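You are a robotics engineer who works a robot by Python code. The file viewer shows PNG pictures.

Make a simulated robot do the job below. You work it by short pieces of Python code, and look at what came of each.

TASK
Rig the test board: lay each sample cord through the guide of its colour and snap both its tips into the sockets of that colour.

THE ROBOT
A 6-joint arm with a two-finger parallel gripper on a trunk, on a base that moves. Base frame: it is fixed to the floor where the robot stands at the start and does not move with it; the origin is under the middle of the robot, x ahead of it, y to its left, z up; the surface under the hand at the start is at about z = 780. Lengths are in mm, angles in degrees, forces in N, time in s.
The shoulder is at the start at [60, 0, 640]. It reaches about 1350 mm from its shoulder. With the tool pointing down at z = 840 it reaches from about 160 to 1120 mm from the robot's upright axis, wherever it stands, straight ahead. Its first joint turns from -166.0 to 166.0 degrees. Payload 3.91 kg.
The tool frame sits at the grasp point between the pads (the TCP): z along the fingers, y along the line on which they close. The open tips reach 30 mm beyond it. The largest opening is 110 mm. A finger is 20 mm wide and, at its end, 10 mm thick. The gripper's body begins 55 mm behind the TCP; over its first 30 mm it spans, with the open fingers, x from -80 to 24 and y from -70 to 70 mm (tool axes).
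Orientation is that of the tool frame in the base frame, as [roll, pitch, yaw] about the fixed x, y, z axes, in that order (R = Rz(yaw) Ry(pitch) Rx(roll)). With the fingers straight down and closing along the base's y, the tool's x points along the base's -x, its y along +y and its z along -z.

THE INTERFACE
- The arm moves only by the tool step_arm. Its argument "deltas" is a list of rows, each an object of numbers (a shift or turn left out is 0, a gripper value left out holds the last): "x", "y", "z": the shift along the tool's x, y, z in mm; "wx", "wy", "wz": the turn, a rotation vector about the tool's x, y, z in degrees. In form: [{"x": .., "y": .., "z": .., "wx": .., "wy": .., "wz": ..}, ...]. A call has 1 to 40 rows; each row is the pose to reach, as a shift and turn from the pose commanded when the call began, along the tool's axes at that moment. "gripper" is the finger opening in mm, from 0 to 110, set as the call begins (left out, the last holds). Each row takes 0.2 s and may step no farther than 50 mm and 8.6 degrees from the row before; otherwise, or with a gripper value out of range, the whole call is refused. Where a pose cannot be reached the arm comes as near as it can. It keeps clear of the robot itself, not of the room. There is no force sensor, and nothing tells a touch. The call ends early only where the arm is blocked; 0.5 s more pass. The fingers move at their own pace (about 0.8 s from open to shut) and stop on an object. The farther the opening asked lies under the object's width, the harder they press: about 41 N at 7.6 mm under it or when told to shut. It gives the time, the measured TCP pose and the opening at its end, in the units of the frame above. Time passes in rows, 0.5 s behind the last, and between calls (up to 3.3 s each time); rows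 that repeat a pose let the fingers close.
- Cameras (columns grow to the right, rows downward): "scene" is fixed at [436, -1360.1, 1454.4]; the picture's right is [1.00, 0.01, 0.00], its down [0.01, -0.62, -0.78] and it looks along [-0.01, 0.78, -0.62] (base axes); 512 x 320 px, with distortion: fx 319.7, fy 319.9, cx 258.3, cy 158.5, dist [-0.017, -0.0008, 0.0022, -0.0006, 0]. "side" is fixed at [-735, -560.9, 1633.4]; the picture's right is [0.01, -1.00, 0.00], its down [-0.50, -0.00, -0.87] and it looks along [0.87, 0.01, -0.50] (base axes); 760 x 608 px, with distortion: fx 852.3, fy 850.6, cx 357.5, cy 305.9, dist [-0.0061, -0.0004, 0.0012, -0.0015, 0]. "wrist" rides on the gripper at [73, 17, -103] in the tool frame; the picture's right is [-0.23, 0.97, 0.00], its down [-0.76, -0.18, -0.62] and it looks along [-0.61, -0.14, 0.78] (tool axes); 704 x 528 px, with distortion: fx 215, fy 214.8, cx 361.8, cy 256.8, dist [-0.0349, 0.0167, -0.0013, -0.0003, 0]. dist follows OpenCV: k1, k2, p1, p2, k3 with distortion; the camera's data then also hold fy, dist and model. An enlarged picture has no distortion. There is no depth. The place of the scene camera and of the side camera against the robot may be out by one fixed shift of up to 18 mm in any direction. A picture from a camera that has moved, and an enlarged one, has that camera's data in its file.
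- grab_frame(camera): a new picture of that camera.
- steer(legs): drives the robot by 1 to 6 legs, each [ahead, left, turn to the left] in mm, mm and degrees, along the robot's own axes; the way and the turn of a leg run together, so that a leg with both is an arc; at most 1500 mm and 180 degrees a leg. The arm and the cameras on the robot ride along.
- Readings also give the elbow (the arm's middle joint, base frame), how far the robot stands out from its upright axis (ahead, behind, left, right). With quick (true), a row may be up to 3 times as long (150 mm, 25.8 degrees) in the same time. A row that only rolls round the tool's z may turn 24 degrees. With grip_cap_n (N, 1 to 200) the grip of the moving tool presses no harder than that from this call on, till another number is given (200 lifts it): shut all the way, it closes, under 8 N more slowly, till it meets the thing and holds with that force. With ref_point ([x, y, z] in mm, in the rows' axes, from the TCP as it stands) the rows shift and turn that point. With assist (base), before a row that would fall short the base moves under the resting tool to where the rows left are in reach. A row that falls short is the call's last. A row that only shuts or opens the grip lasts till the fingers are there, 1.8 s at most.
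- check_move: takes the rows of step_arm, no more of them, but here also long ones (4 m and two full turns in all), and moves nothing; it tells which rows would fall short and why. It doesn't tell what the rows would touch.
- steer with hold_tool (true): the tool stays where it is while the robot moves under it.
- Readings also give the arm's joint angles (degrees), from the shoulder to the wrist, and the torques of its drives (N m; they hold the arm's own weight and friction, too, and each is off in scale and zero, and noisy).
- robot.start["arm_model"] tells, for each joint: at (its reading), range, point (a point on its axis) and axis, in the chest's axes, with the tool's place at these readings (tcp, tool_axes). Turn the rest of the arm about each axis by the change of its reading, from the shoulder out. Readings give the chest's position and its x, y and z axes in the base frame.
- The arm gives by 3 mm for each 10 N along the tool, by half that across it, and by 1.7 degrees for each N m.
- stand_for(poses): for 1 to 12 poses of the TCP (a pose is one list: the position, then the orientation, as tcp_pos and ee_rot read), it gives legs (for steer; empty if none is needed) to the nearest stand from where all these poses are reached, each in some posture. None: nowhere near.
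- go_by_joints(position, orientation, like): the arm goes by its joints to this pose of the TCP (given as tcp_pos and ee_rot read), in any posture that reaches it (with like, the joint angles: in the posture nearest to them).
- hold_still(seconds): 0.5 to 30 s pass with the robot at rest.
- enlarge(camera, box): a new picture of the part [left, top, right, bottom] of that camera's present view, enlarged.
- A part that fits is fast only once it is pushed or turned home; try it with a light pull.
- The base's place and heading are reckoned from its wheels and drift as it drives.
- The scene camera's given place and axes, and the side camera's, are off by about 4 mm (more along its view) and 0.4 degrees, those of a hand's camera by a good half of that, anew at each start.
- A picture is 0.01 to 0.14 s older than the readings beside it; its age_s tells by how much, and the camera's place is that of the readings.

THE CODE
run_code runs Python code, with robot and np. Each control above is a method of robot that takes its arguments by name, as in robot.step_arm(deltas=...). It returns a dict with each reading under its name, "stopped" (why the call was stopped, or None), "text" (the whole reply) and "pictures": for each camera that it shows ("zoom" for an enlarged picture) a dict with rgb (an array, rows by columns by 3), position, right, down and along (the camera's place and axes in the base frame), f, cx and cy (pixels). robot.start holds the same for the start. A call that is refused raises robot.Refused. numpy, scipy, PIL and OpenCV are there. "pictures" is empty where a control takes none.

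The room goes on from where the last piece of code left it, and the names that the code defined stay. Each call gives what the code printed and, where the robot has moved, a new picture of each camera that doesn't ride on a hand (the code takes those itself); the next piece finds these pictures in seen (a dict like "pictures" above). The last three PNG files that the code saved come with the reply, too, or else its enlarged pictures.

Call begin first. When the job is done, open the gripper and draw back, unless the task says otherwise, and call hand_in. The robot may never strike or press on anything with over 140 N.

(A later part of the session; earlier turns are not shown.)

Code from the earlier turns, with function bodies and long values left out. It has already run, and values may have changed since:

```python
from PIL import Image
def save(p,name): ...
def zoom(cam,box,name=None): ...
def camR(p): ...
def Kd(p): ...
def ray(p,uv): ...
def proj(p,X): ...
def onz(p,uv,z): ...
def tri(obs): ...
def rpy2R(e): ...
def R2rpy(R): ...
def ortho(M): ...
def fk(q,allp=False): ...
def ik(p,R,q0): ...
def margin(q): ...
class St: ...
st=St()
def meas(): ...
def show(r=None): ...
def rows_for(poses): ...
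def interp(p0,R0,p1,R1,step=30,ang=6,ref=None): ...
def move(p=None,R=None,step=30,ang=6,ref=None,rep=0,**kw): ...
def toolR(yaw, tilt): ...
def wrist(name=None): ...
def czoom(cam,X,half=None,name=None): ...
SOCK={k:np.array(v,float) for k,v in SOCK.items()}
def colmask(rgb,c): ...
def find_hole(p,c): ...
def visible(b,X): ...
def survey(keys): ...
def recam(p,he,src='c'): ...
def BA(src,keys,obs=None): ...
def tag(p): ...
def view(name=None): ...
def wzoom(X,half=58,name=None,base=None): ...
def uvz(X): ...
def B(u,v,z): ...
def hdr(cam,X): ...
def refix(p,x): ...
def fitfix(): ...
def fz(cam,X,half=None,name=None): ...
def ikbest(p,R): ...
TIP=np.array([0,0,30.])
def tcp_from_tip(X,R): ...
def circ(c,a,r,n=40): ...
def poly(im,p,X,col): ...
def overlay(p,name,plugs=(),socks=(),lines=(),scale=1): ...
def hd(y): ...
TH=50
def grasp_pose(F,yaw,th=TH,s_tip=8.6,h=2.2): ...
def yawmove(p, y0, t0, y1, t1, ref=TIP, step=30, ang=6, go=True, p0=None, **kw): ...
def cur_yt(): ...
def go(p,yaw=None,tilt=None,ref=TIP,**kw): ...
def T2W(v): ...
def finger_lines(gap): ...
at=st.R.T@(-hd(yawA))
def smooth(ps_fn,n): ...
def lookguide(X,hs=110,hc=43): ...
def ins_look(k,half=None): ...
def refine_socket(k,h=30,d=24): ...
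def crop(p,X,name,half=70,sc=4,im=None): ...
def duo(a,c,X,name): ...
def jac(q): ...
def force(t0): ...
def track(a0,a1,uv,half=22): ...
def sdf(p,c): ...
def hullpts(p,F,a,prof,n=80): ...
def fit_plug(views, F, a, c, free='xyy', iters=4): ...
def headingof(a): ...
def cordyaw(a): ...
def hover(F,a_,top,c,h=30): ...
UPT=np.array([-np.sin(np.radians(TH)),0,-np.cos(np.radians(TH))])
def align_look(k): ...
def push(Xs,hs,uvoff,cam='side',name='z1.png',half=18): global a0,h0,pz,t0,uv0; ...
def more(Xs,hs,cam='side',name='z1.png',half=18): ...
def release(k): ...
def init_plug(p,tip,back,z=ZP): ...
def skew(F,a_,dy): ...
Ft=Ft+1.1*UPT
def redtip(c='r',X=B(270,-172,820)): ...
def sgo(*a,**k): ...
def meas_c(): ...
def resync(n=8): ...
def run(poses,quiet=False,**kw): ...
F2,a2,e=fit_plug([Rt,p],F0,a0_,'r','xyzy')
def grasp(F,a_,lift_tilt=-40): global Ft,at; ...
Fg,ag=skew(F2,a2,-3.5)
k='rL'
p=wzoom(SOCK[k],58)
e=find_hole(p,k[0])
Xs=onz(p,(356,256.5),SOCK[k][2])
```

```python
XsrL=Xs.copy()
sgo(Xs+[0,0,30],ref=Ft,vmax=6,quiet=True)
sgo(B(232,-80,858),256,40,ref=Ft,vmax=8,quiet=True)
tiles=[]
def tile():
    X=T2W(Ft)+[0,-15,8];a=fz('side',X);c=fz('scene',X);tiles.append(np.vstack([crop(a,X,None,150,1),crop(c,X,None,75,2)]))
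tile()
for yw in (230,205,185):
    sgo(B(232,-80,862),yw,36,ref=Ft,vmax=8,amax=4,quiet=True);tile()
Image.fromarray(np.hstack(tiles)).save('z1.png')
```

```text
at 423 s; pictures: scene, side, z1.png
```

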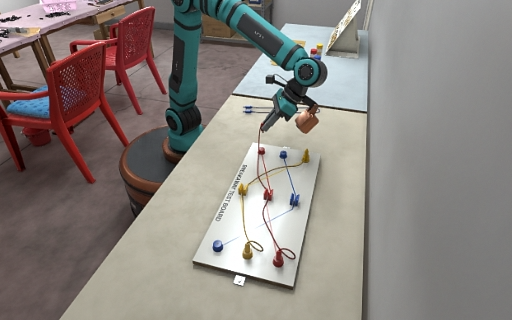

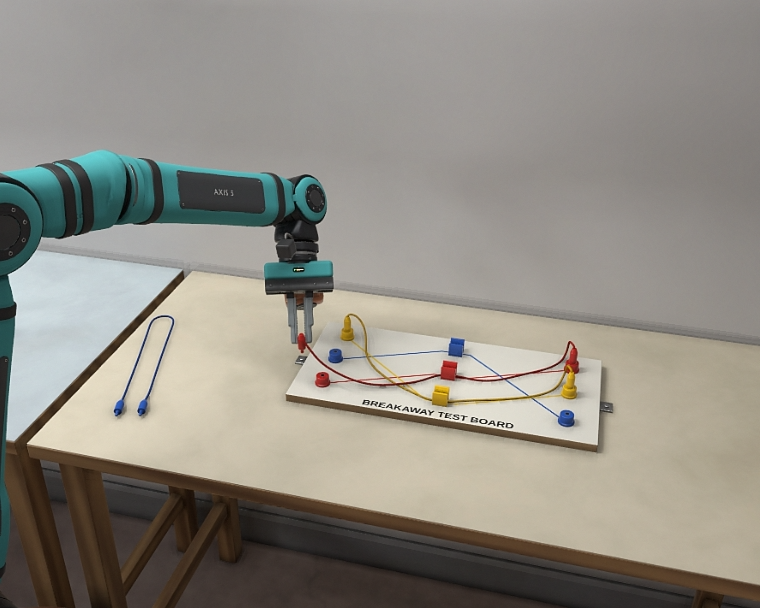

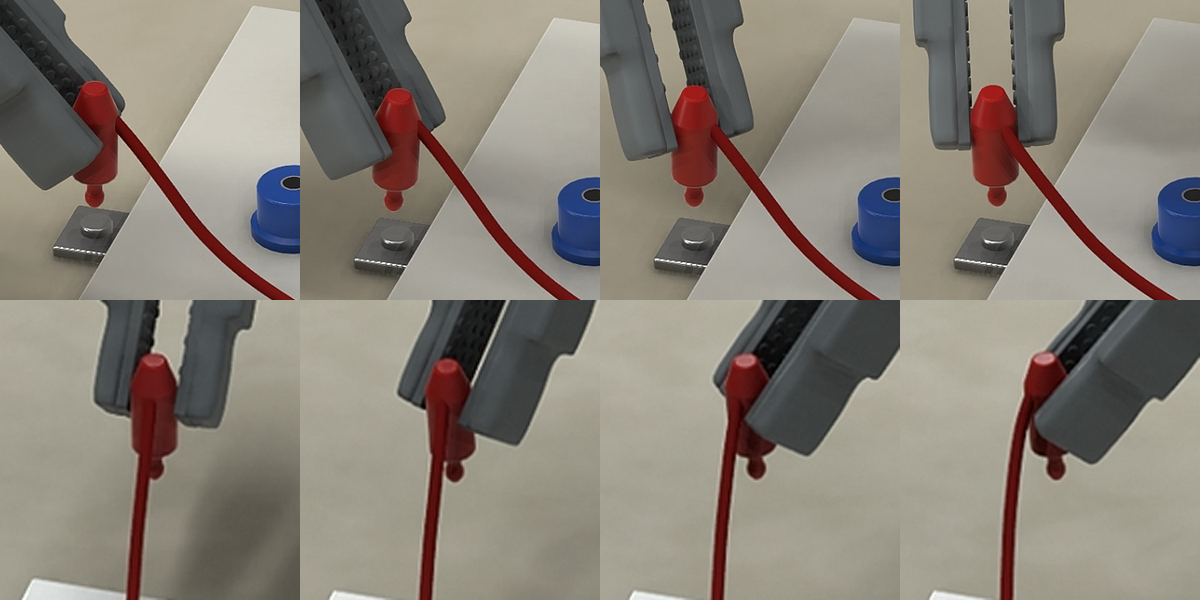

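```python
sgo(B(232,-80,858),256,40,ref=Ft,vmax=8,amax=4,quiet=True)
Xs=XsrL+[0.8,0.2,0]
sgo(Xs+[0,0,27],ref=Ft,vmax=8,quiet=True)
sgo(Xs+[0,0,13.5],ref=Ft,vmax=5)
A,C=align_look(k)
overlay(wzoom(T2W(Ft),58),'z3.png',[(T2W(Ft),st.R@at)],[Xs]);
```

```text
t 432.1 tcp [446.6, -468.0, 855.1] rot [179.8, -40.0, -103.6] gap 11.4 q [39.1, -1.2, 0.0, 119.6, -47.1, 52.8, -88.6] stop None
pred hole [306.77 423.48] axis point at ball height [305.04 358.15] px/mm 14.33527166382841
pred hole [302.57 394.21] axis point at ball height [303.16 347.18] px/mm 10.591119498594345
at 432 s; pictures: scene, side, z4.png, z3.png
```

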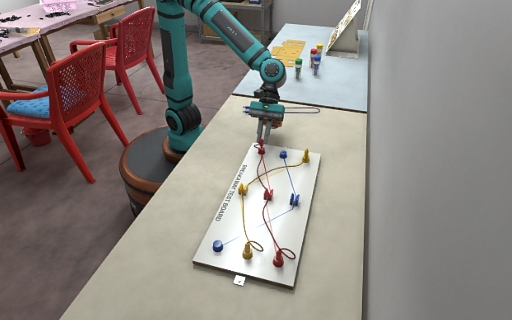

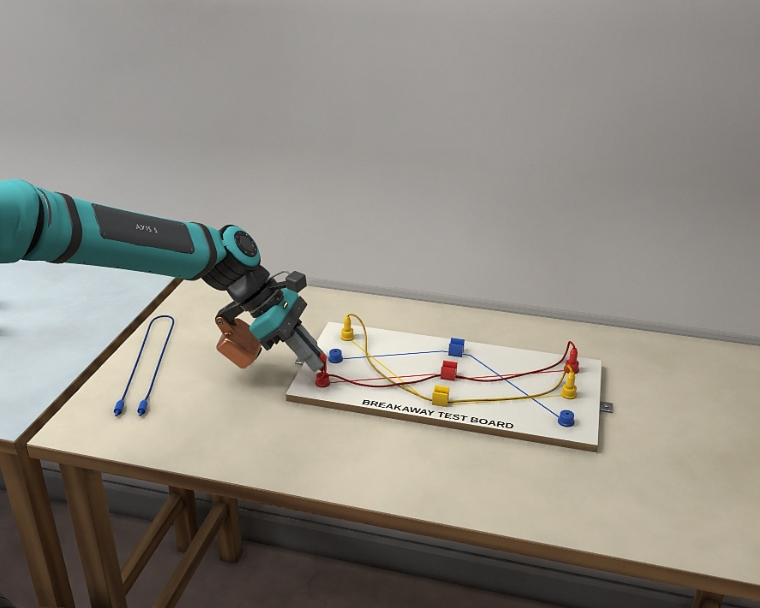

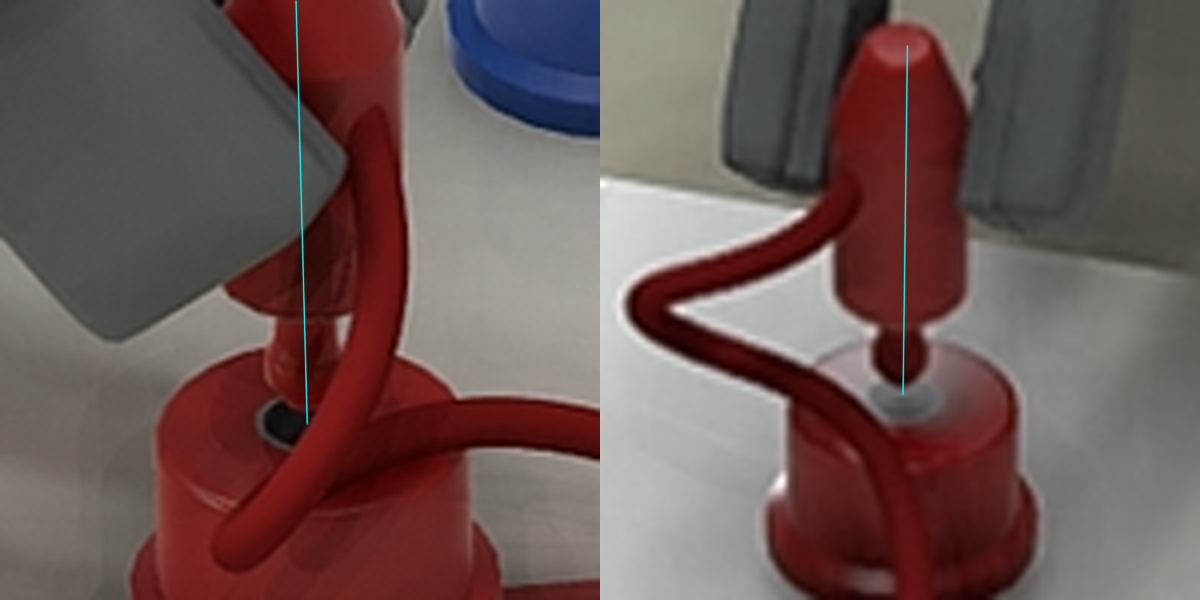

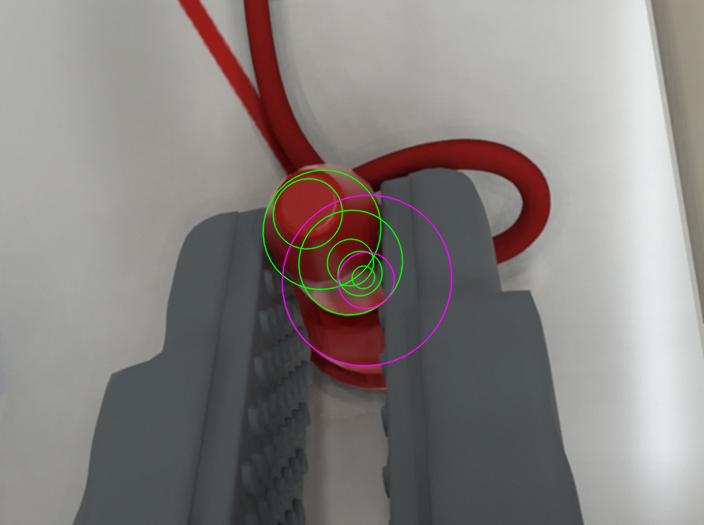

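```python
sgo(Xs+[0,0,50],ref=Ft,vmax=6,quiet=True)
sgo(B(160,-62,858),ref=Ft,vmax=6,quiet=True)
sgo(B(160,-62,826),ref=Ft,vmax=6,quiet=True)
fz('side',B(150,-60,820),80,'z1.png')
sgo(Xs+[0,0,15],ref=Ft,vmax=5,quiet=True)
sgo(Xs+[0,0,13.5],ref=Ft,vmax=5)
A,C=align_look(k)
fz('side',B(150,-60,820),80,'z2.png');
```

```text
t 443.2 tcp [447.2, -466.9, 856.9] rot [179.8, -40.0, -103.6] gap 11.4 q [39.0, -1.3, 0.0, 119.5, -47.0, 52.9, -88.8] stop None
pred hole [306.77 423.48] axis point at ball height [305.04 358.15] px/mm 14.33527166382841
pred hole [302.57 394.21] axis point at ball height [303.16 347.18] px/mm 10.591119498594345
at 443 s; pictures: scene, side, z1.png, z4.png, z2.png
```

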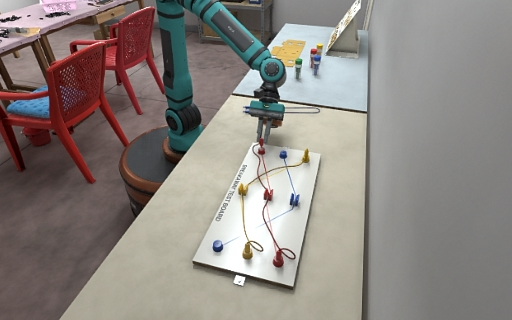

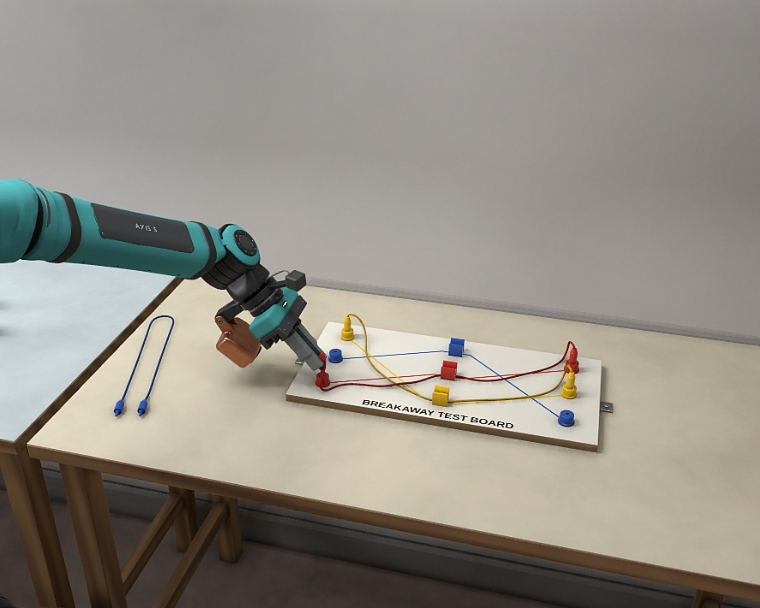

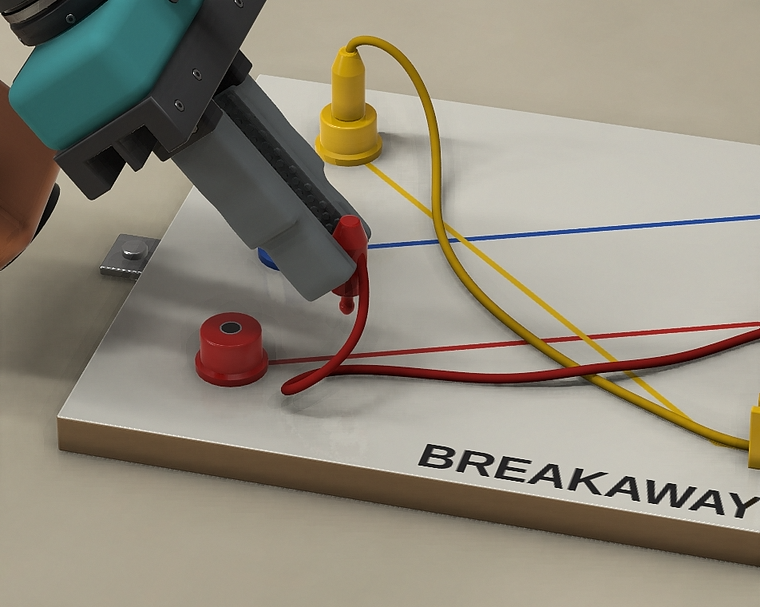

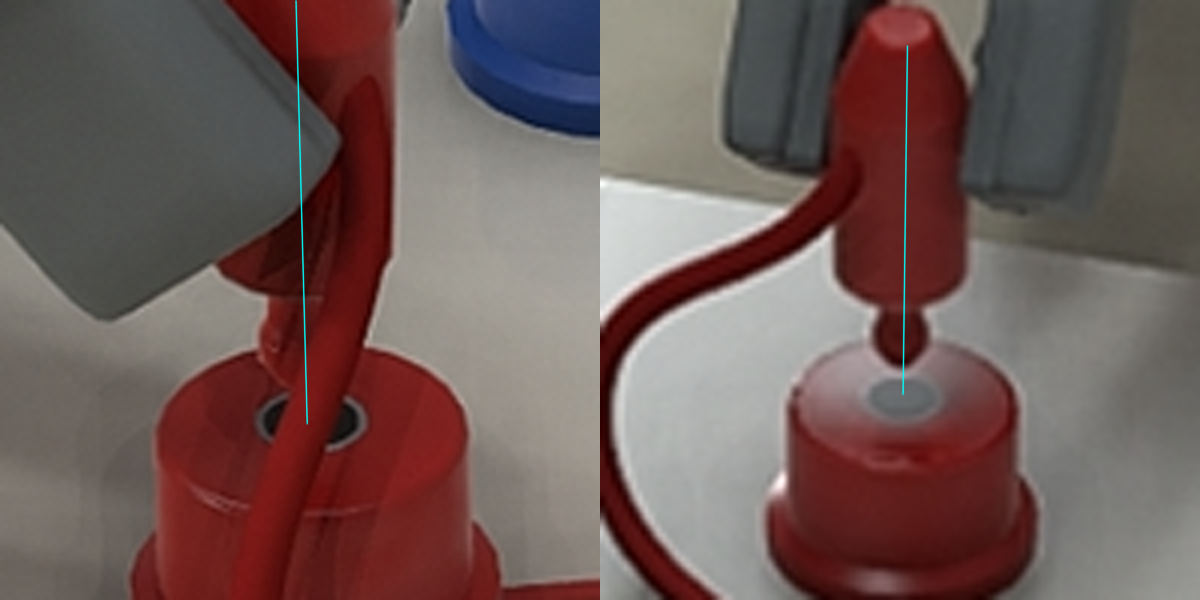

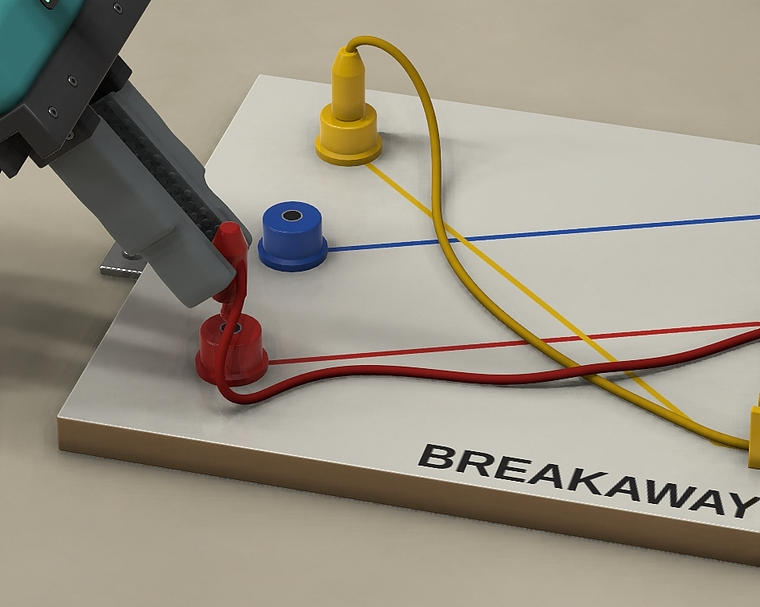

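```python
Xs=Xs+[0.2,-0.5,0]
sgo(Xs+[0,0,12.5],ref=Ft,vmax=3,quiet=True)
push(Xs,[9.5,6.5,3.5,1.5,0,-1.5,-3,-4.5],[-46,-8],half=12)
```

```text
cmd 9.5 seen 9.46 side -0.17 F [ 0.06 -2.72 -0.38] [447.5, -467.7, 852.1] None
cmd 6.5 seen 28.86 side -13.49 F [ 0.07 -1.36  4.03] [446.8, -467.6, 848.7] None
cmd 3.5 seen 26.83 side -14.08 F [-0.23 -1.91  5.2 ] [447.1, -468.0, 847.6] None
cmd 1.5 seen 2.38 side -18.55 F [-0.6  -2.13  7.01] [448.3, -469.1, 847.0] None
cmd 0 seen 25.23 side -13.49 F [-0.82 -2.18  9.22] [447.5, -467.5, 846.3] None
cmd -1.5 seen -2.84 side 17.79 F [-0.2  -3.84  7.65] [447.0, -469.0, 843.0] None
cmd -3 seen -2.93 side 17.79 F [-0.73 -1.57  7.96] [447.0, -469.0, 842.8] None
cmd -4.5 seen -3.01 side 17.62 F [-0.57 -2.5   7.95] [448.2, -467.0, 840.5] None
at 449 s; pictures: scene, side, z1.png
```

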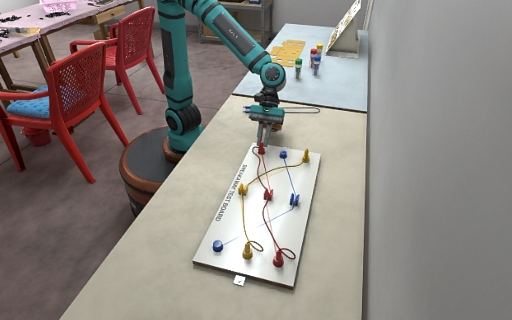

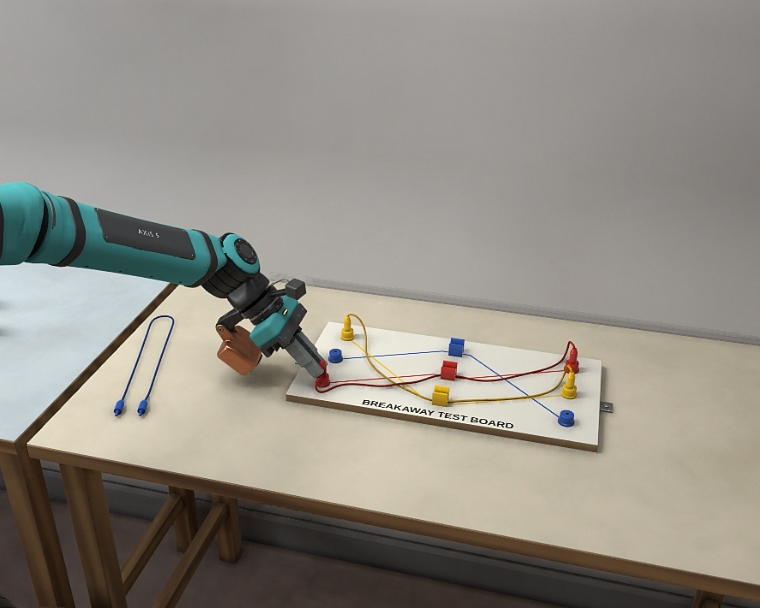

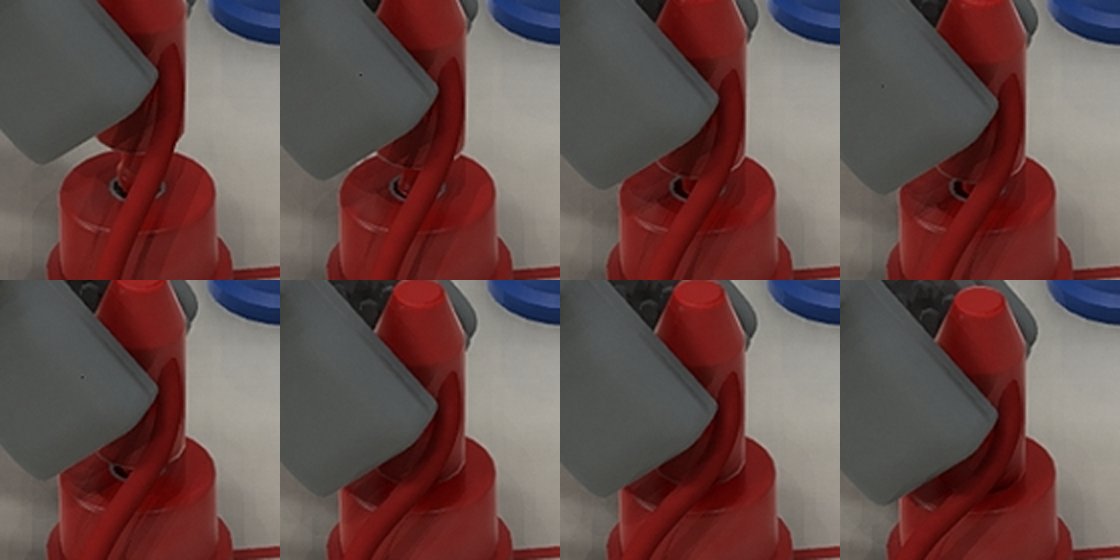

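```python
a0=fz('side',Xs);uv0=proj(a0,Xs+[0,0,8])+[0,-55];h0=0
more(Xs,[-6,-7.5,-3,0,1.5,-1],half=16)
```

```text
cmd -6 seen -0.08 side 0.0 F [-1.05 -2.18 10.49] [448.2, -467.0, 840.5] None
cmd -7.5 seen -0.08 side -0.17 F [-0.99 -2.68 15.48] [448.2, -466.8, 840.4] None
cmd -3 seen -0.08 side -0.17 F [-0.47 -1.81  6.43] [448.3, -466.9, 840.5] None
cmd 0 seen -0.08 side 0.08 F [ 0.07 -1.25 -0.98] [448.2, -467.1, 840.7] None
cmd 1.5 seen -0.08 side 0.17 F [ 1.03 -1.03 -4.3 ] [448.2, -467.2, 840.8] None
cmd -1 seen -0.08 side 0.34 F [ 0.69 -1.38 -1.71] [448.2, -467.3, 840.9] None
at 452 s; pictures: scene, side, z1.png
```

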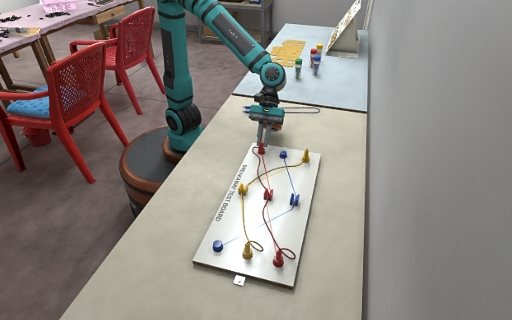

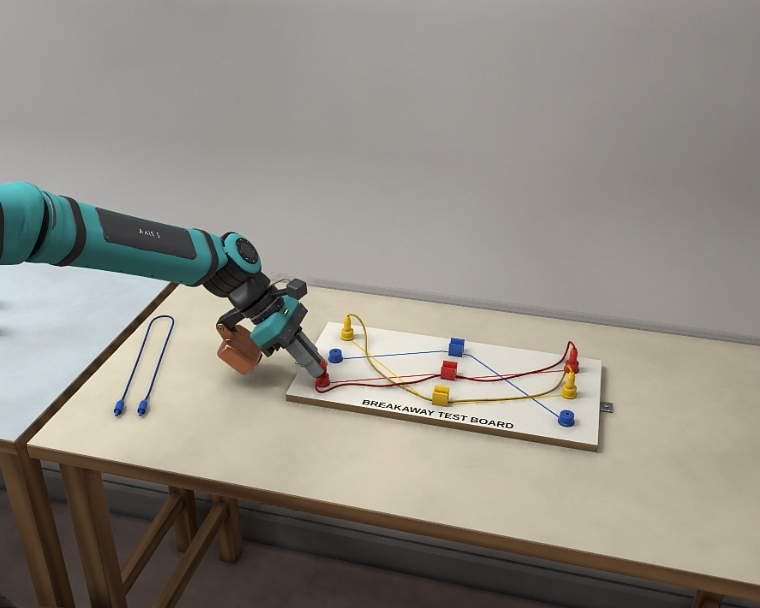

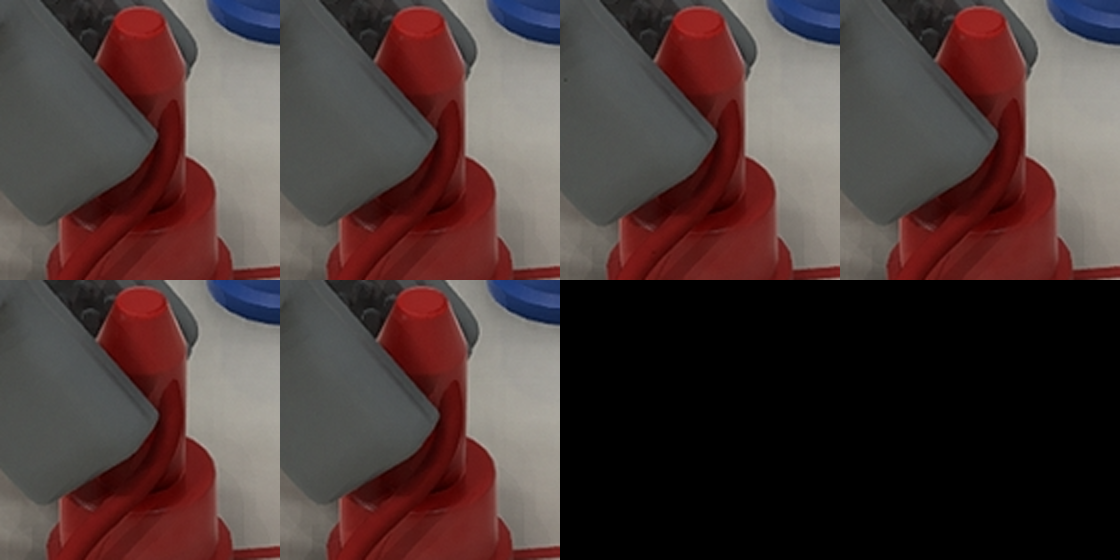

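```python
release('rL')
for u,v,yw in [(90,-165,255),(90,-165,245),(120,-165,255),(150,-165,255)]:
    gp,gR=grasp_pose(B(u,v,786),yw);print(u,v,yw,ik(gp,gR,[70,15,0,105,20,100,-150])[0])
sgo(B(380,-130,930),150,5,vmax=30,amax=7,quiet=True)
sgo(B(475,-190,865),20,5,vmax=30,amax=7,gripper=60)
b=view('w.png');Bt=wzoom(B(485,-203,787),58,'z2.png',b)
```

```text
t 457.4 tcp [455.5, -439.6, 955.7] rot [179.7, -40.1, -103.7] gap 25.5 q [36.3, -5.4, 0.0, 112.8, -42.3, 62.4, -95.6] stop None
90 -165 255 [  73.65   24.23    0.     94.5    24.41  105.35 -151.76]
90 -165 245 [  75.62   22.55    0.     97.1    29.71  101.34 -145.78]
120 -165 255 [  72.47   22.      0.     97.96   25.1   103.81 -151.33]
150 -165 255 [  71.2    19.82    0.    101.25   25.86  102.33 -150.81]
t 470.2 tcp [402.1, -193.8, 895.1] rot [-179.9, -5.2, 19.9] gap 59.6 q [31.8, -19.7, 0.0, 126.4, 4.4, 70.2, 127.0] stop None
at 470 s; pictures: scene, side, z1.png, w.png, z2.png
```

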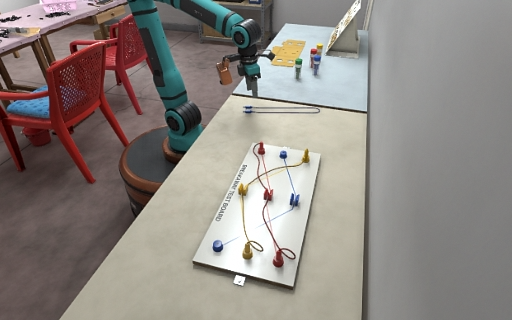

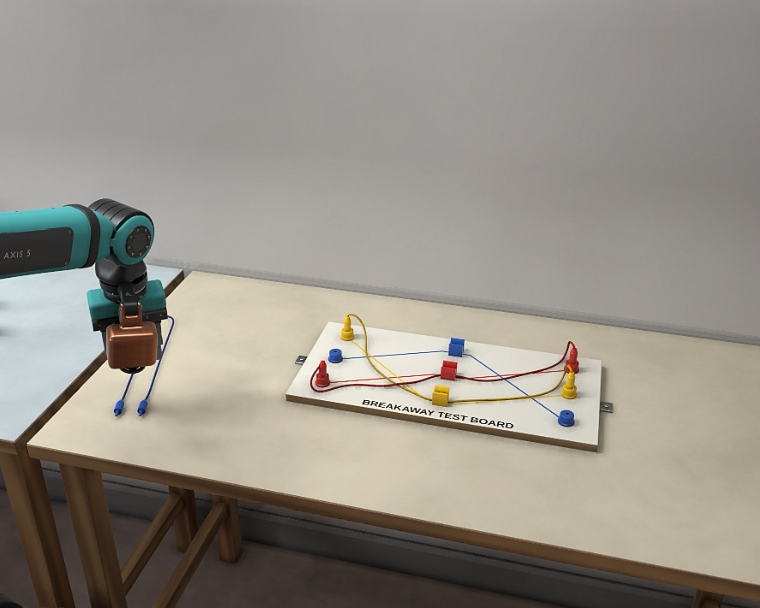

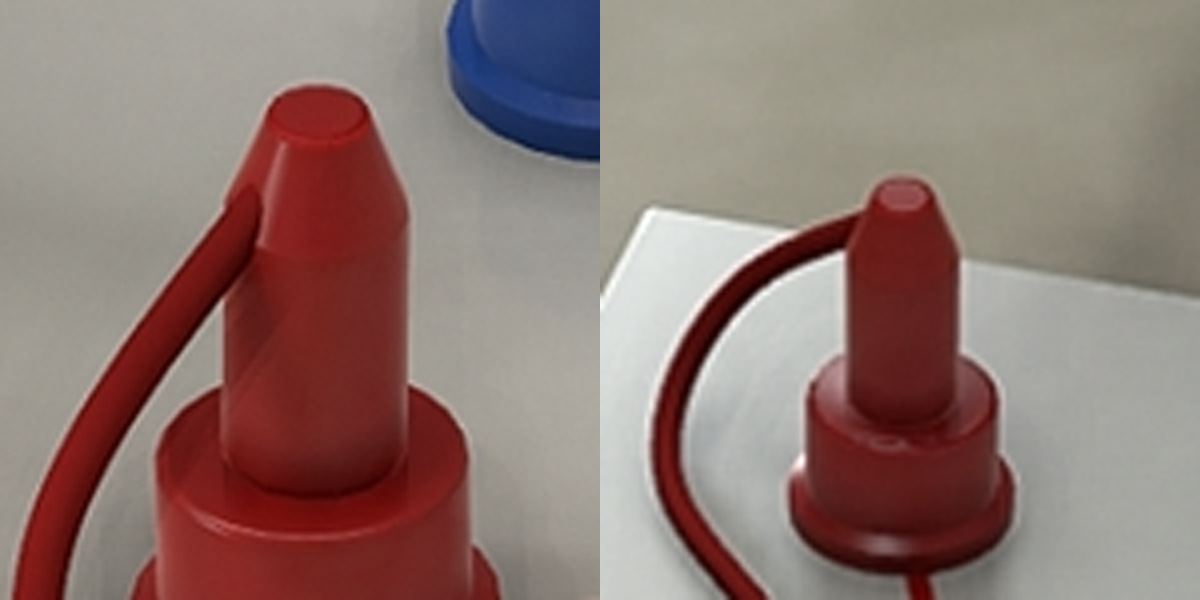

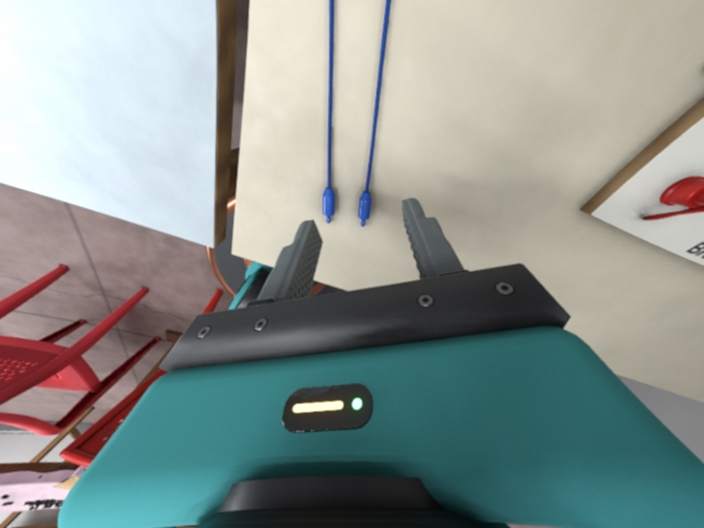

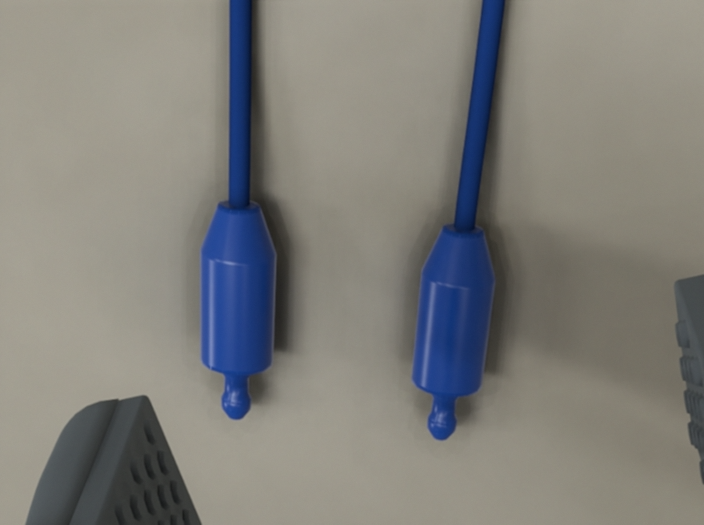

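```python
F0,a0_=init_plug(Bt,(441,436),(464,234));F0,a0_,e=fit_plug([Bt],F0,a0_,'b');print(F0,uvz(F0),cordyaw(a0_),e)
Fb,ab=init_plug(Bt,(236,416),(240,211));Fb,ab,e=fit_plug([Bt],Fb,ab,'b');print(uvz(Fb),cordyaw(ab))
DY=3
Fg,ag=skew(F0,a0_,DY);gp,gR=grasp_pose(Fg,cordyaw(ag));print(ik(gp,gR,st.r['joint angles']))
sgo(gp+gR@TIP+[0,0,45],cordyaw(ag),-35,vmax=12,gripper=28,quiet=True)
sgo(gp+gR@TIP+[0,0,14],cordyaw(ag),-TH,vmax=5)
p=wzoom(F0-a0_*12,58);F2,a2,e=fit_plug([Bt,p],F0,a0_,'b','xyzy');print('refit',F2,F2-F0,cordyaw(a2),e)
overlay(p,'z1.png',[(F2,a2)]);overlay(Bt,'z2.png',[(F2,a2)])
overlay(fz('scene',T2W([0,0,10])),'z3.png',[(F2,a2)],lines=finger_lines(48.3),scale=1.5);
```

```text
len 37.869455858543205
[ 376.34 -199.12  786.2 ] [ 462.13 -217.27  786.2 ] 1.1904618726027336 0.2967191623514916
len 37.87270057697571
[ 498.89 -228.2   786.2 ] 0.5698585467959182
(array([ 20.34,   2.67,   0.  , 124.12, -18.84,  99.98, 160.26]), np.float64(3.1011159955415613e-10))
t 475.6 tcp [406.8, -196.6, 822.2] rot [-179.5, 50.1, 4.6] gap 28.3 q [20.3, 1.2, 0.0, 123.9, -18.8, 101.6, 159.6] stop None
refit [ 376.   -199.05  785.37] [-0.34  0.07 -0.82] 0.6612119346391179 0.3604033849821505
at 476 s; pictures: scene, side, z1.png, z2.png, z3.png
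```

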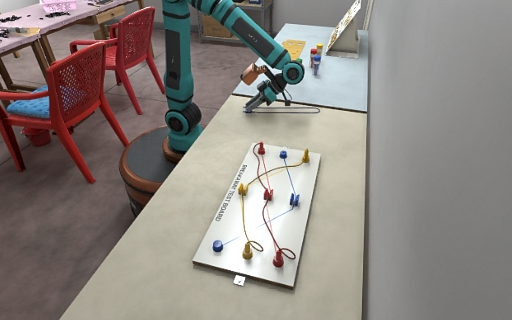

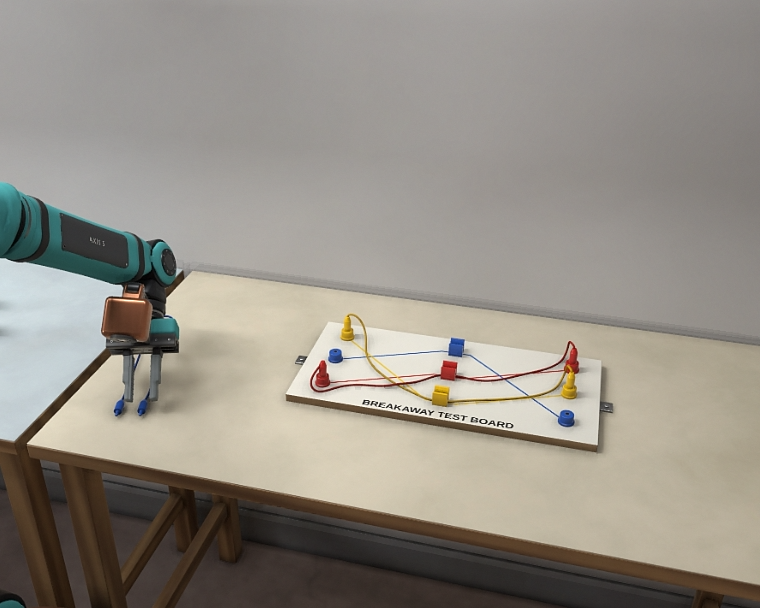

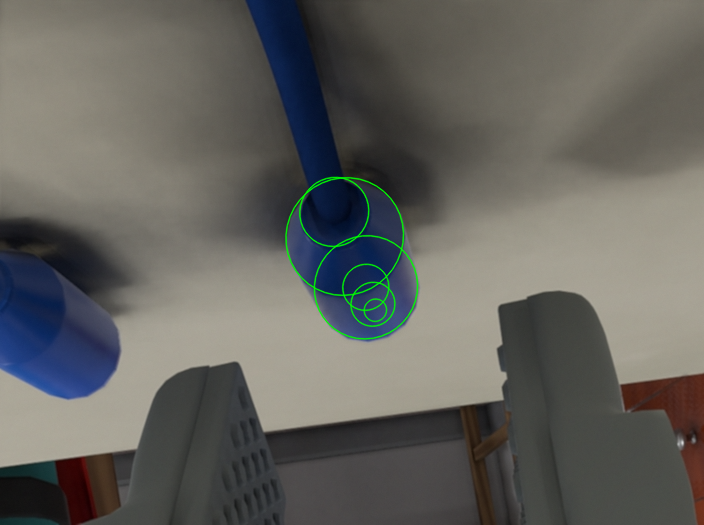

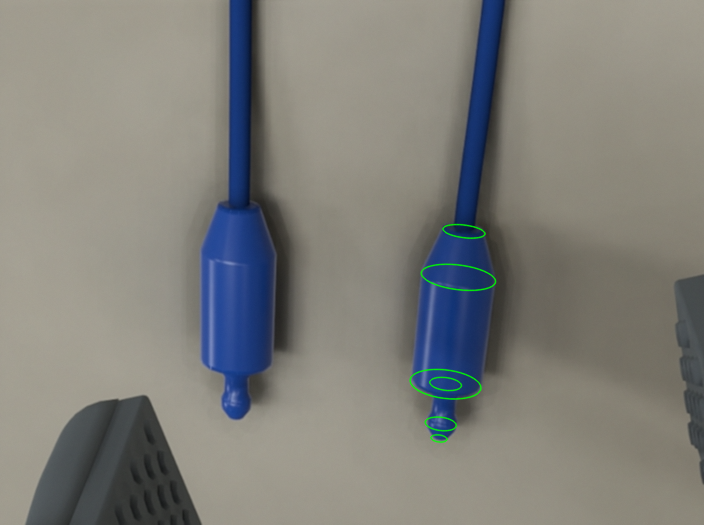

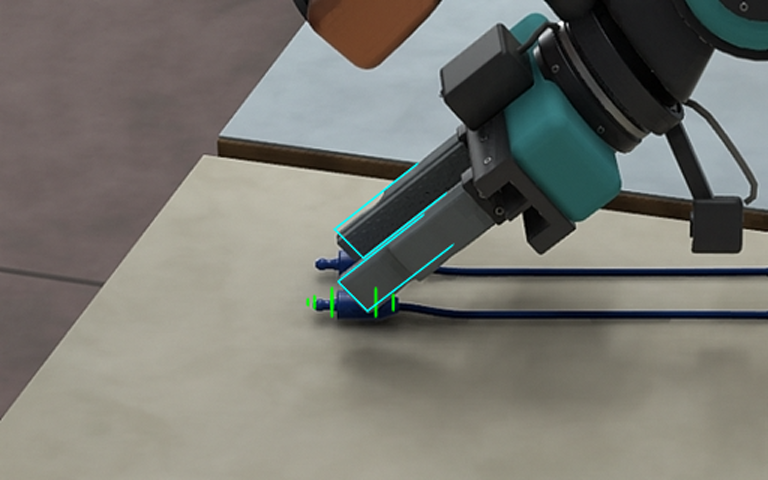

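```python
F3=F2-a2*2.0;F3[2]=785.6;Fg,ag=skew(F3,a2,3)
grasp(Fg,ag)
overlay(fz('scene',T2W([0,0,20])),'z3.png',[(T2W(Ft),st.R@at)],lines=finger_lines(31.5),scale=2);
```

```text
force [ 0.6  -0.11 -0.06]
t 478.5 tcp [407.9, -196.7, 806.9] rot [-179.6, 50.2, 4.1] gap 11.6 q [20.4, 2.2, 0.0, 124.5, -18.4, 100.3, 160.4] stop None
t 480.6 tcp [413.7, -196.9, 846.7] rot [180.0, 40.0, 3.8] gap 11.6 q [21.2, -2.6, 0.0, 122.1, -15.9, 97.3, 158.2] stop None
at 481 s; pictures: scene, side, z1.png, z2.png, z3.png
```

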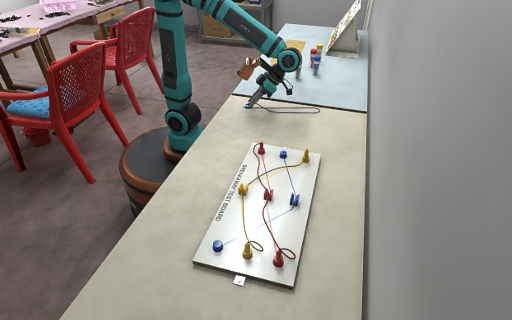

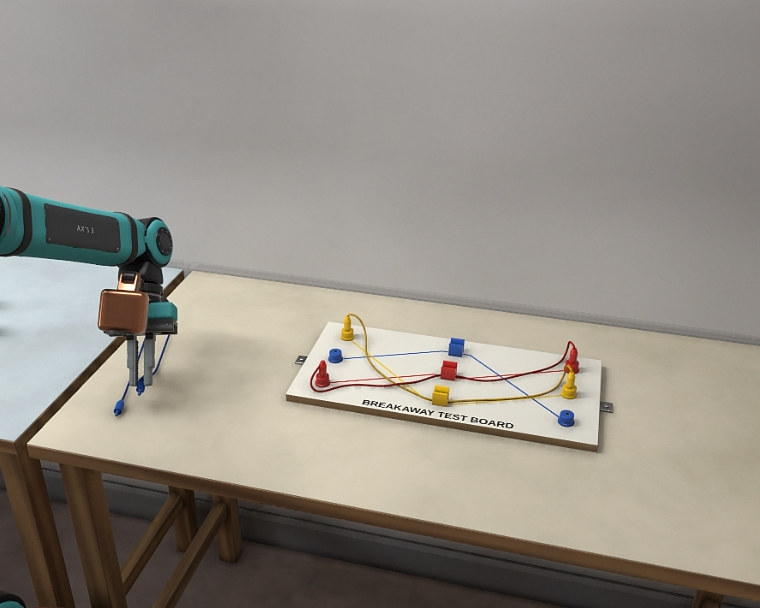

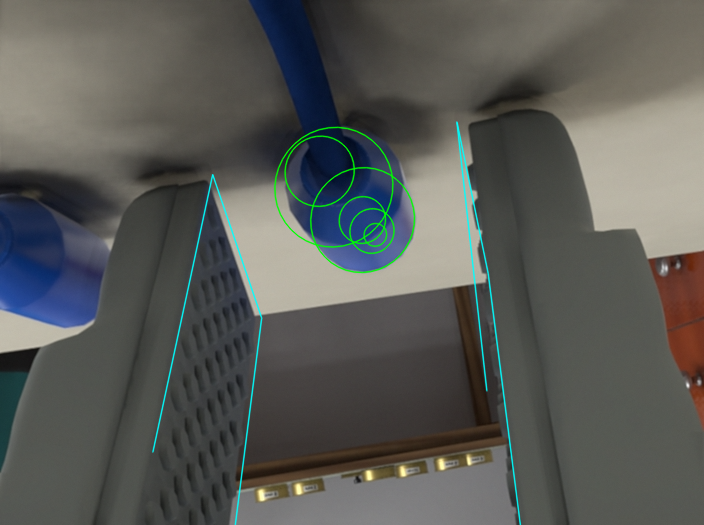

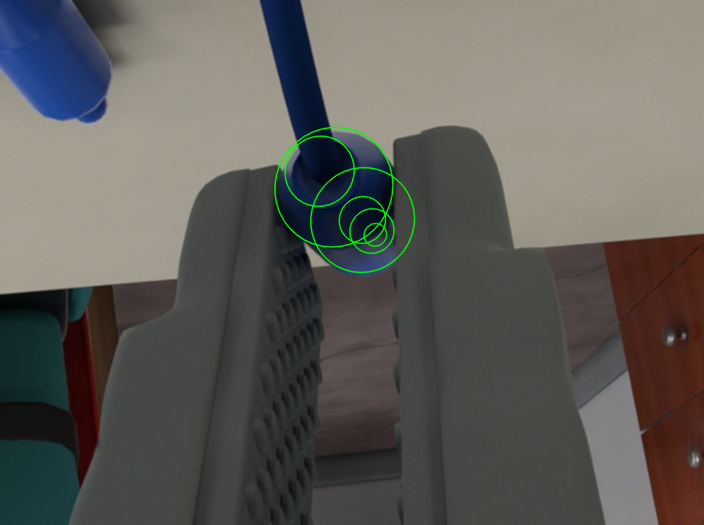

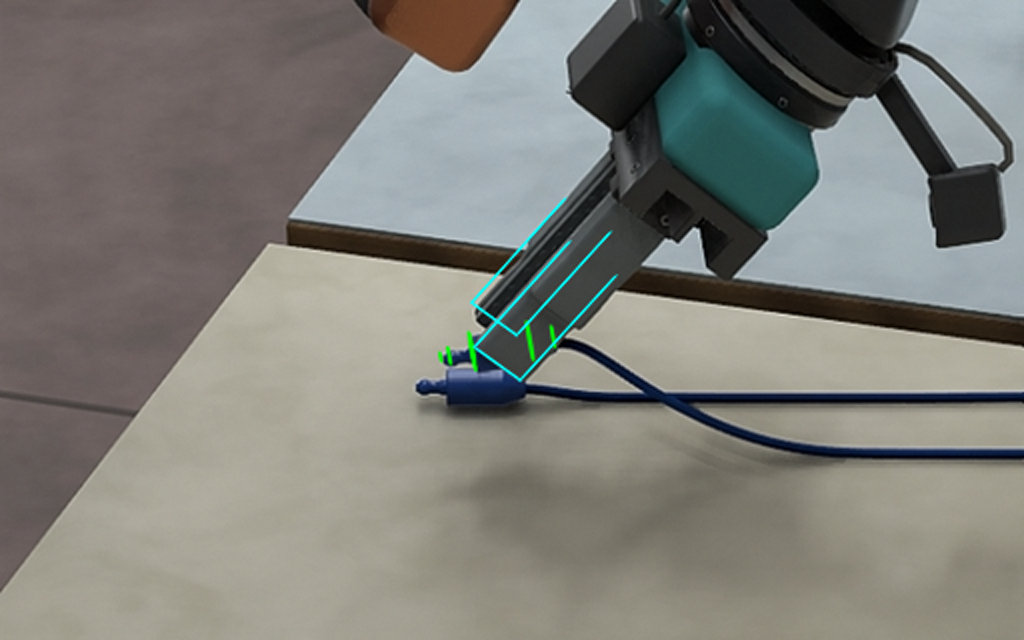

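```python
Ft=Ft+0.3*UPT
sgo(B(490,-90,1000),50,-30,vmax=20,quiet=True)
sgo(B(470,-85,1240),95,-42,vmax=20,quiet=True)
sgo(B(450,-100,1345),100,-50,vmax=10)
tiles=[]
def tileX(X):
    a=fz('side',X);c=fz('scene',X);tiles.append(np.vstack([crop(a,X,None,200,0.75),crop(c,X,None,100,1.5)]))
tileX(B(495,-195,800))
for z in (1358,1366,1372):
    sgo(B(445,-105,z),vmax=2.5,quiet=True);tileX(B(495,-195,800))
Image.fromarray(np.hstack(tiles)).save('z1.png')
```

```text
t 492.1 tcp [481.3, -218.0, 1363.5] rot [-179.7, 49.7, 100.3] gap 11.6 q [9.2, -12.3, 0.0, 77.7, -46.1, 92.4, 59.1] stop None
at 500 s; pictures: scene, side, z1.png
```

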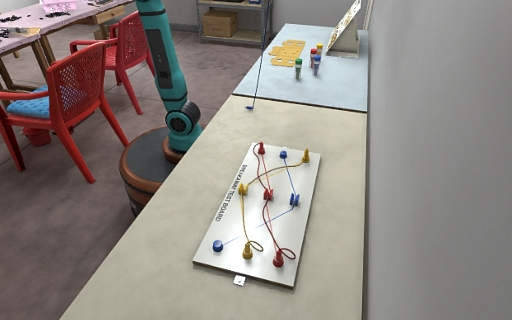

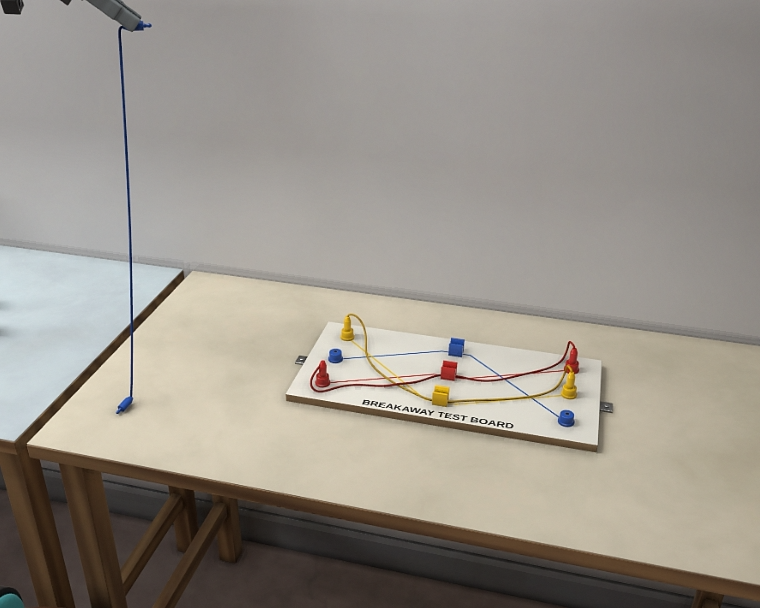

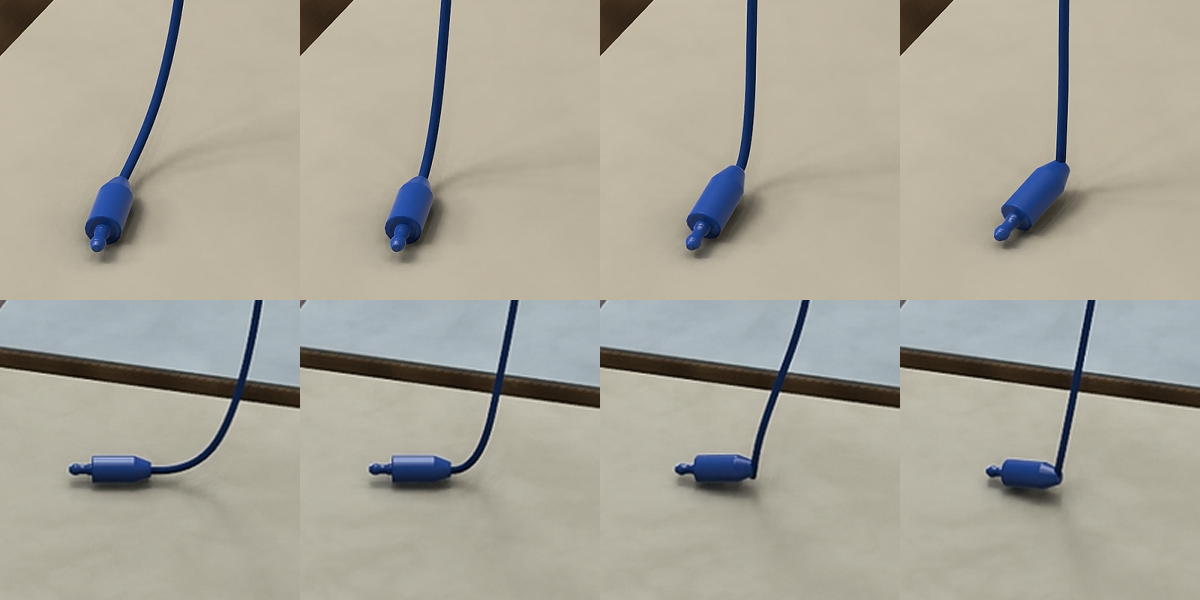

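```python
tiles=[]
XB=B(495,-195,800)
sgo(B(460,-70,1300),100,-50,vmax=6,quiet=True);tileX(XB)
sgo(B(450,-100,1345),100,-50,vmax=5,quiet=True);tileX(XB)
sgo(B(470,-70,1300),170,-50,vmax=6,quiet=True);tileX(XB)
sgo(B(465,-95,1345),170,-50,vmax=5,quiet=True);tileX(XB)
Image.fromarray(np.hstack(tiles)).save('z1.png')
```

```text
at 522 s; pictures: scene, side, z1.png
```

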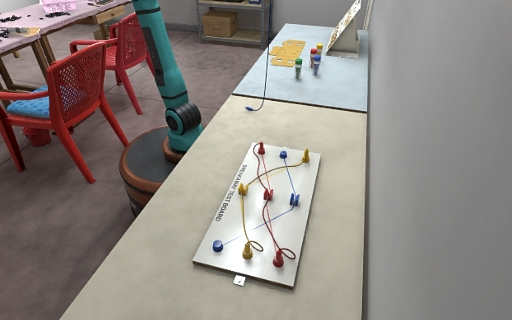

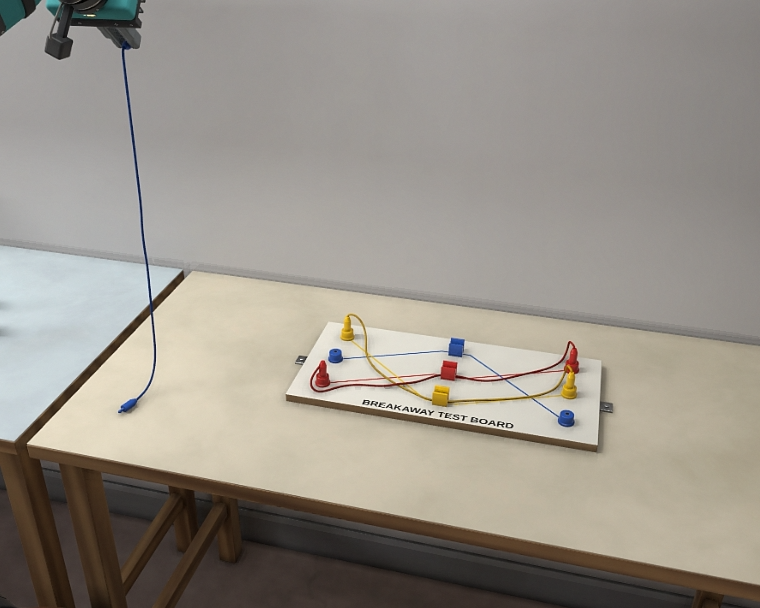

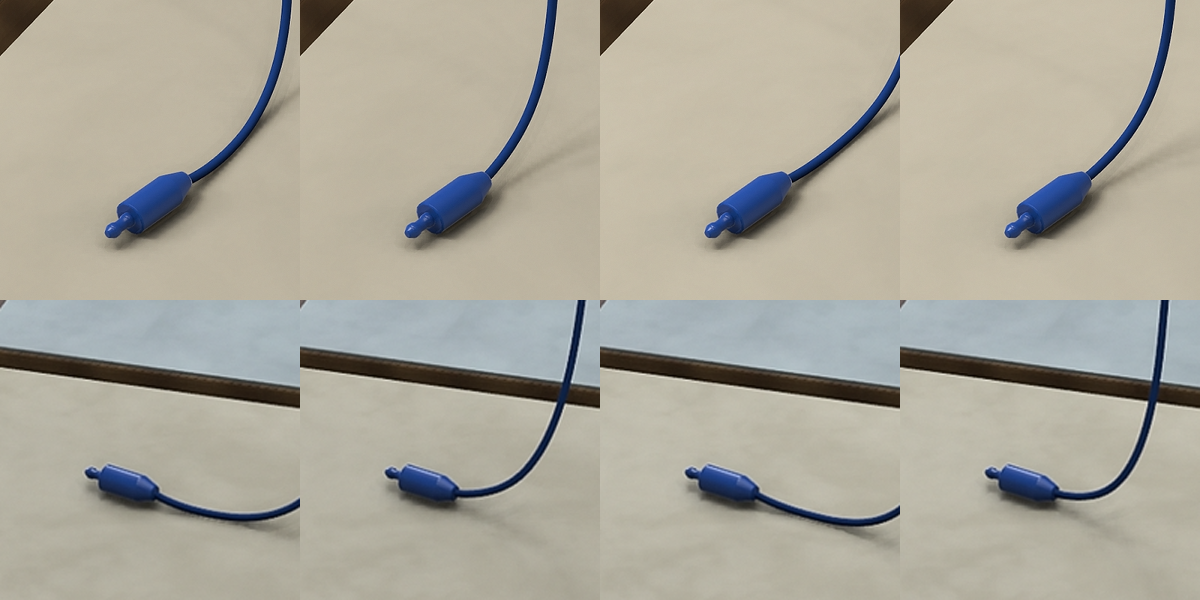

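```python
tiles=[]
sgo(B(460,-115,1356),170,-50,vmax=3,quiet=True);tileX(XB)
sgo(B(460,-115,1361),170,-50,vmax=2,quiet=True);tileX(XB)
sgo(B(455,-90,1310),100,-50,vmax=6,quiet=True);tileX(XB)
sgo(B(440,-115,1358),100,-50,vmax=4,quiet=True);tileX(XB)
Image.fromarray(np.hstack(tiles)).save('z1.png')
```

```text
at 537 s; pictures: scene, side, z1.png
```

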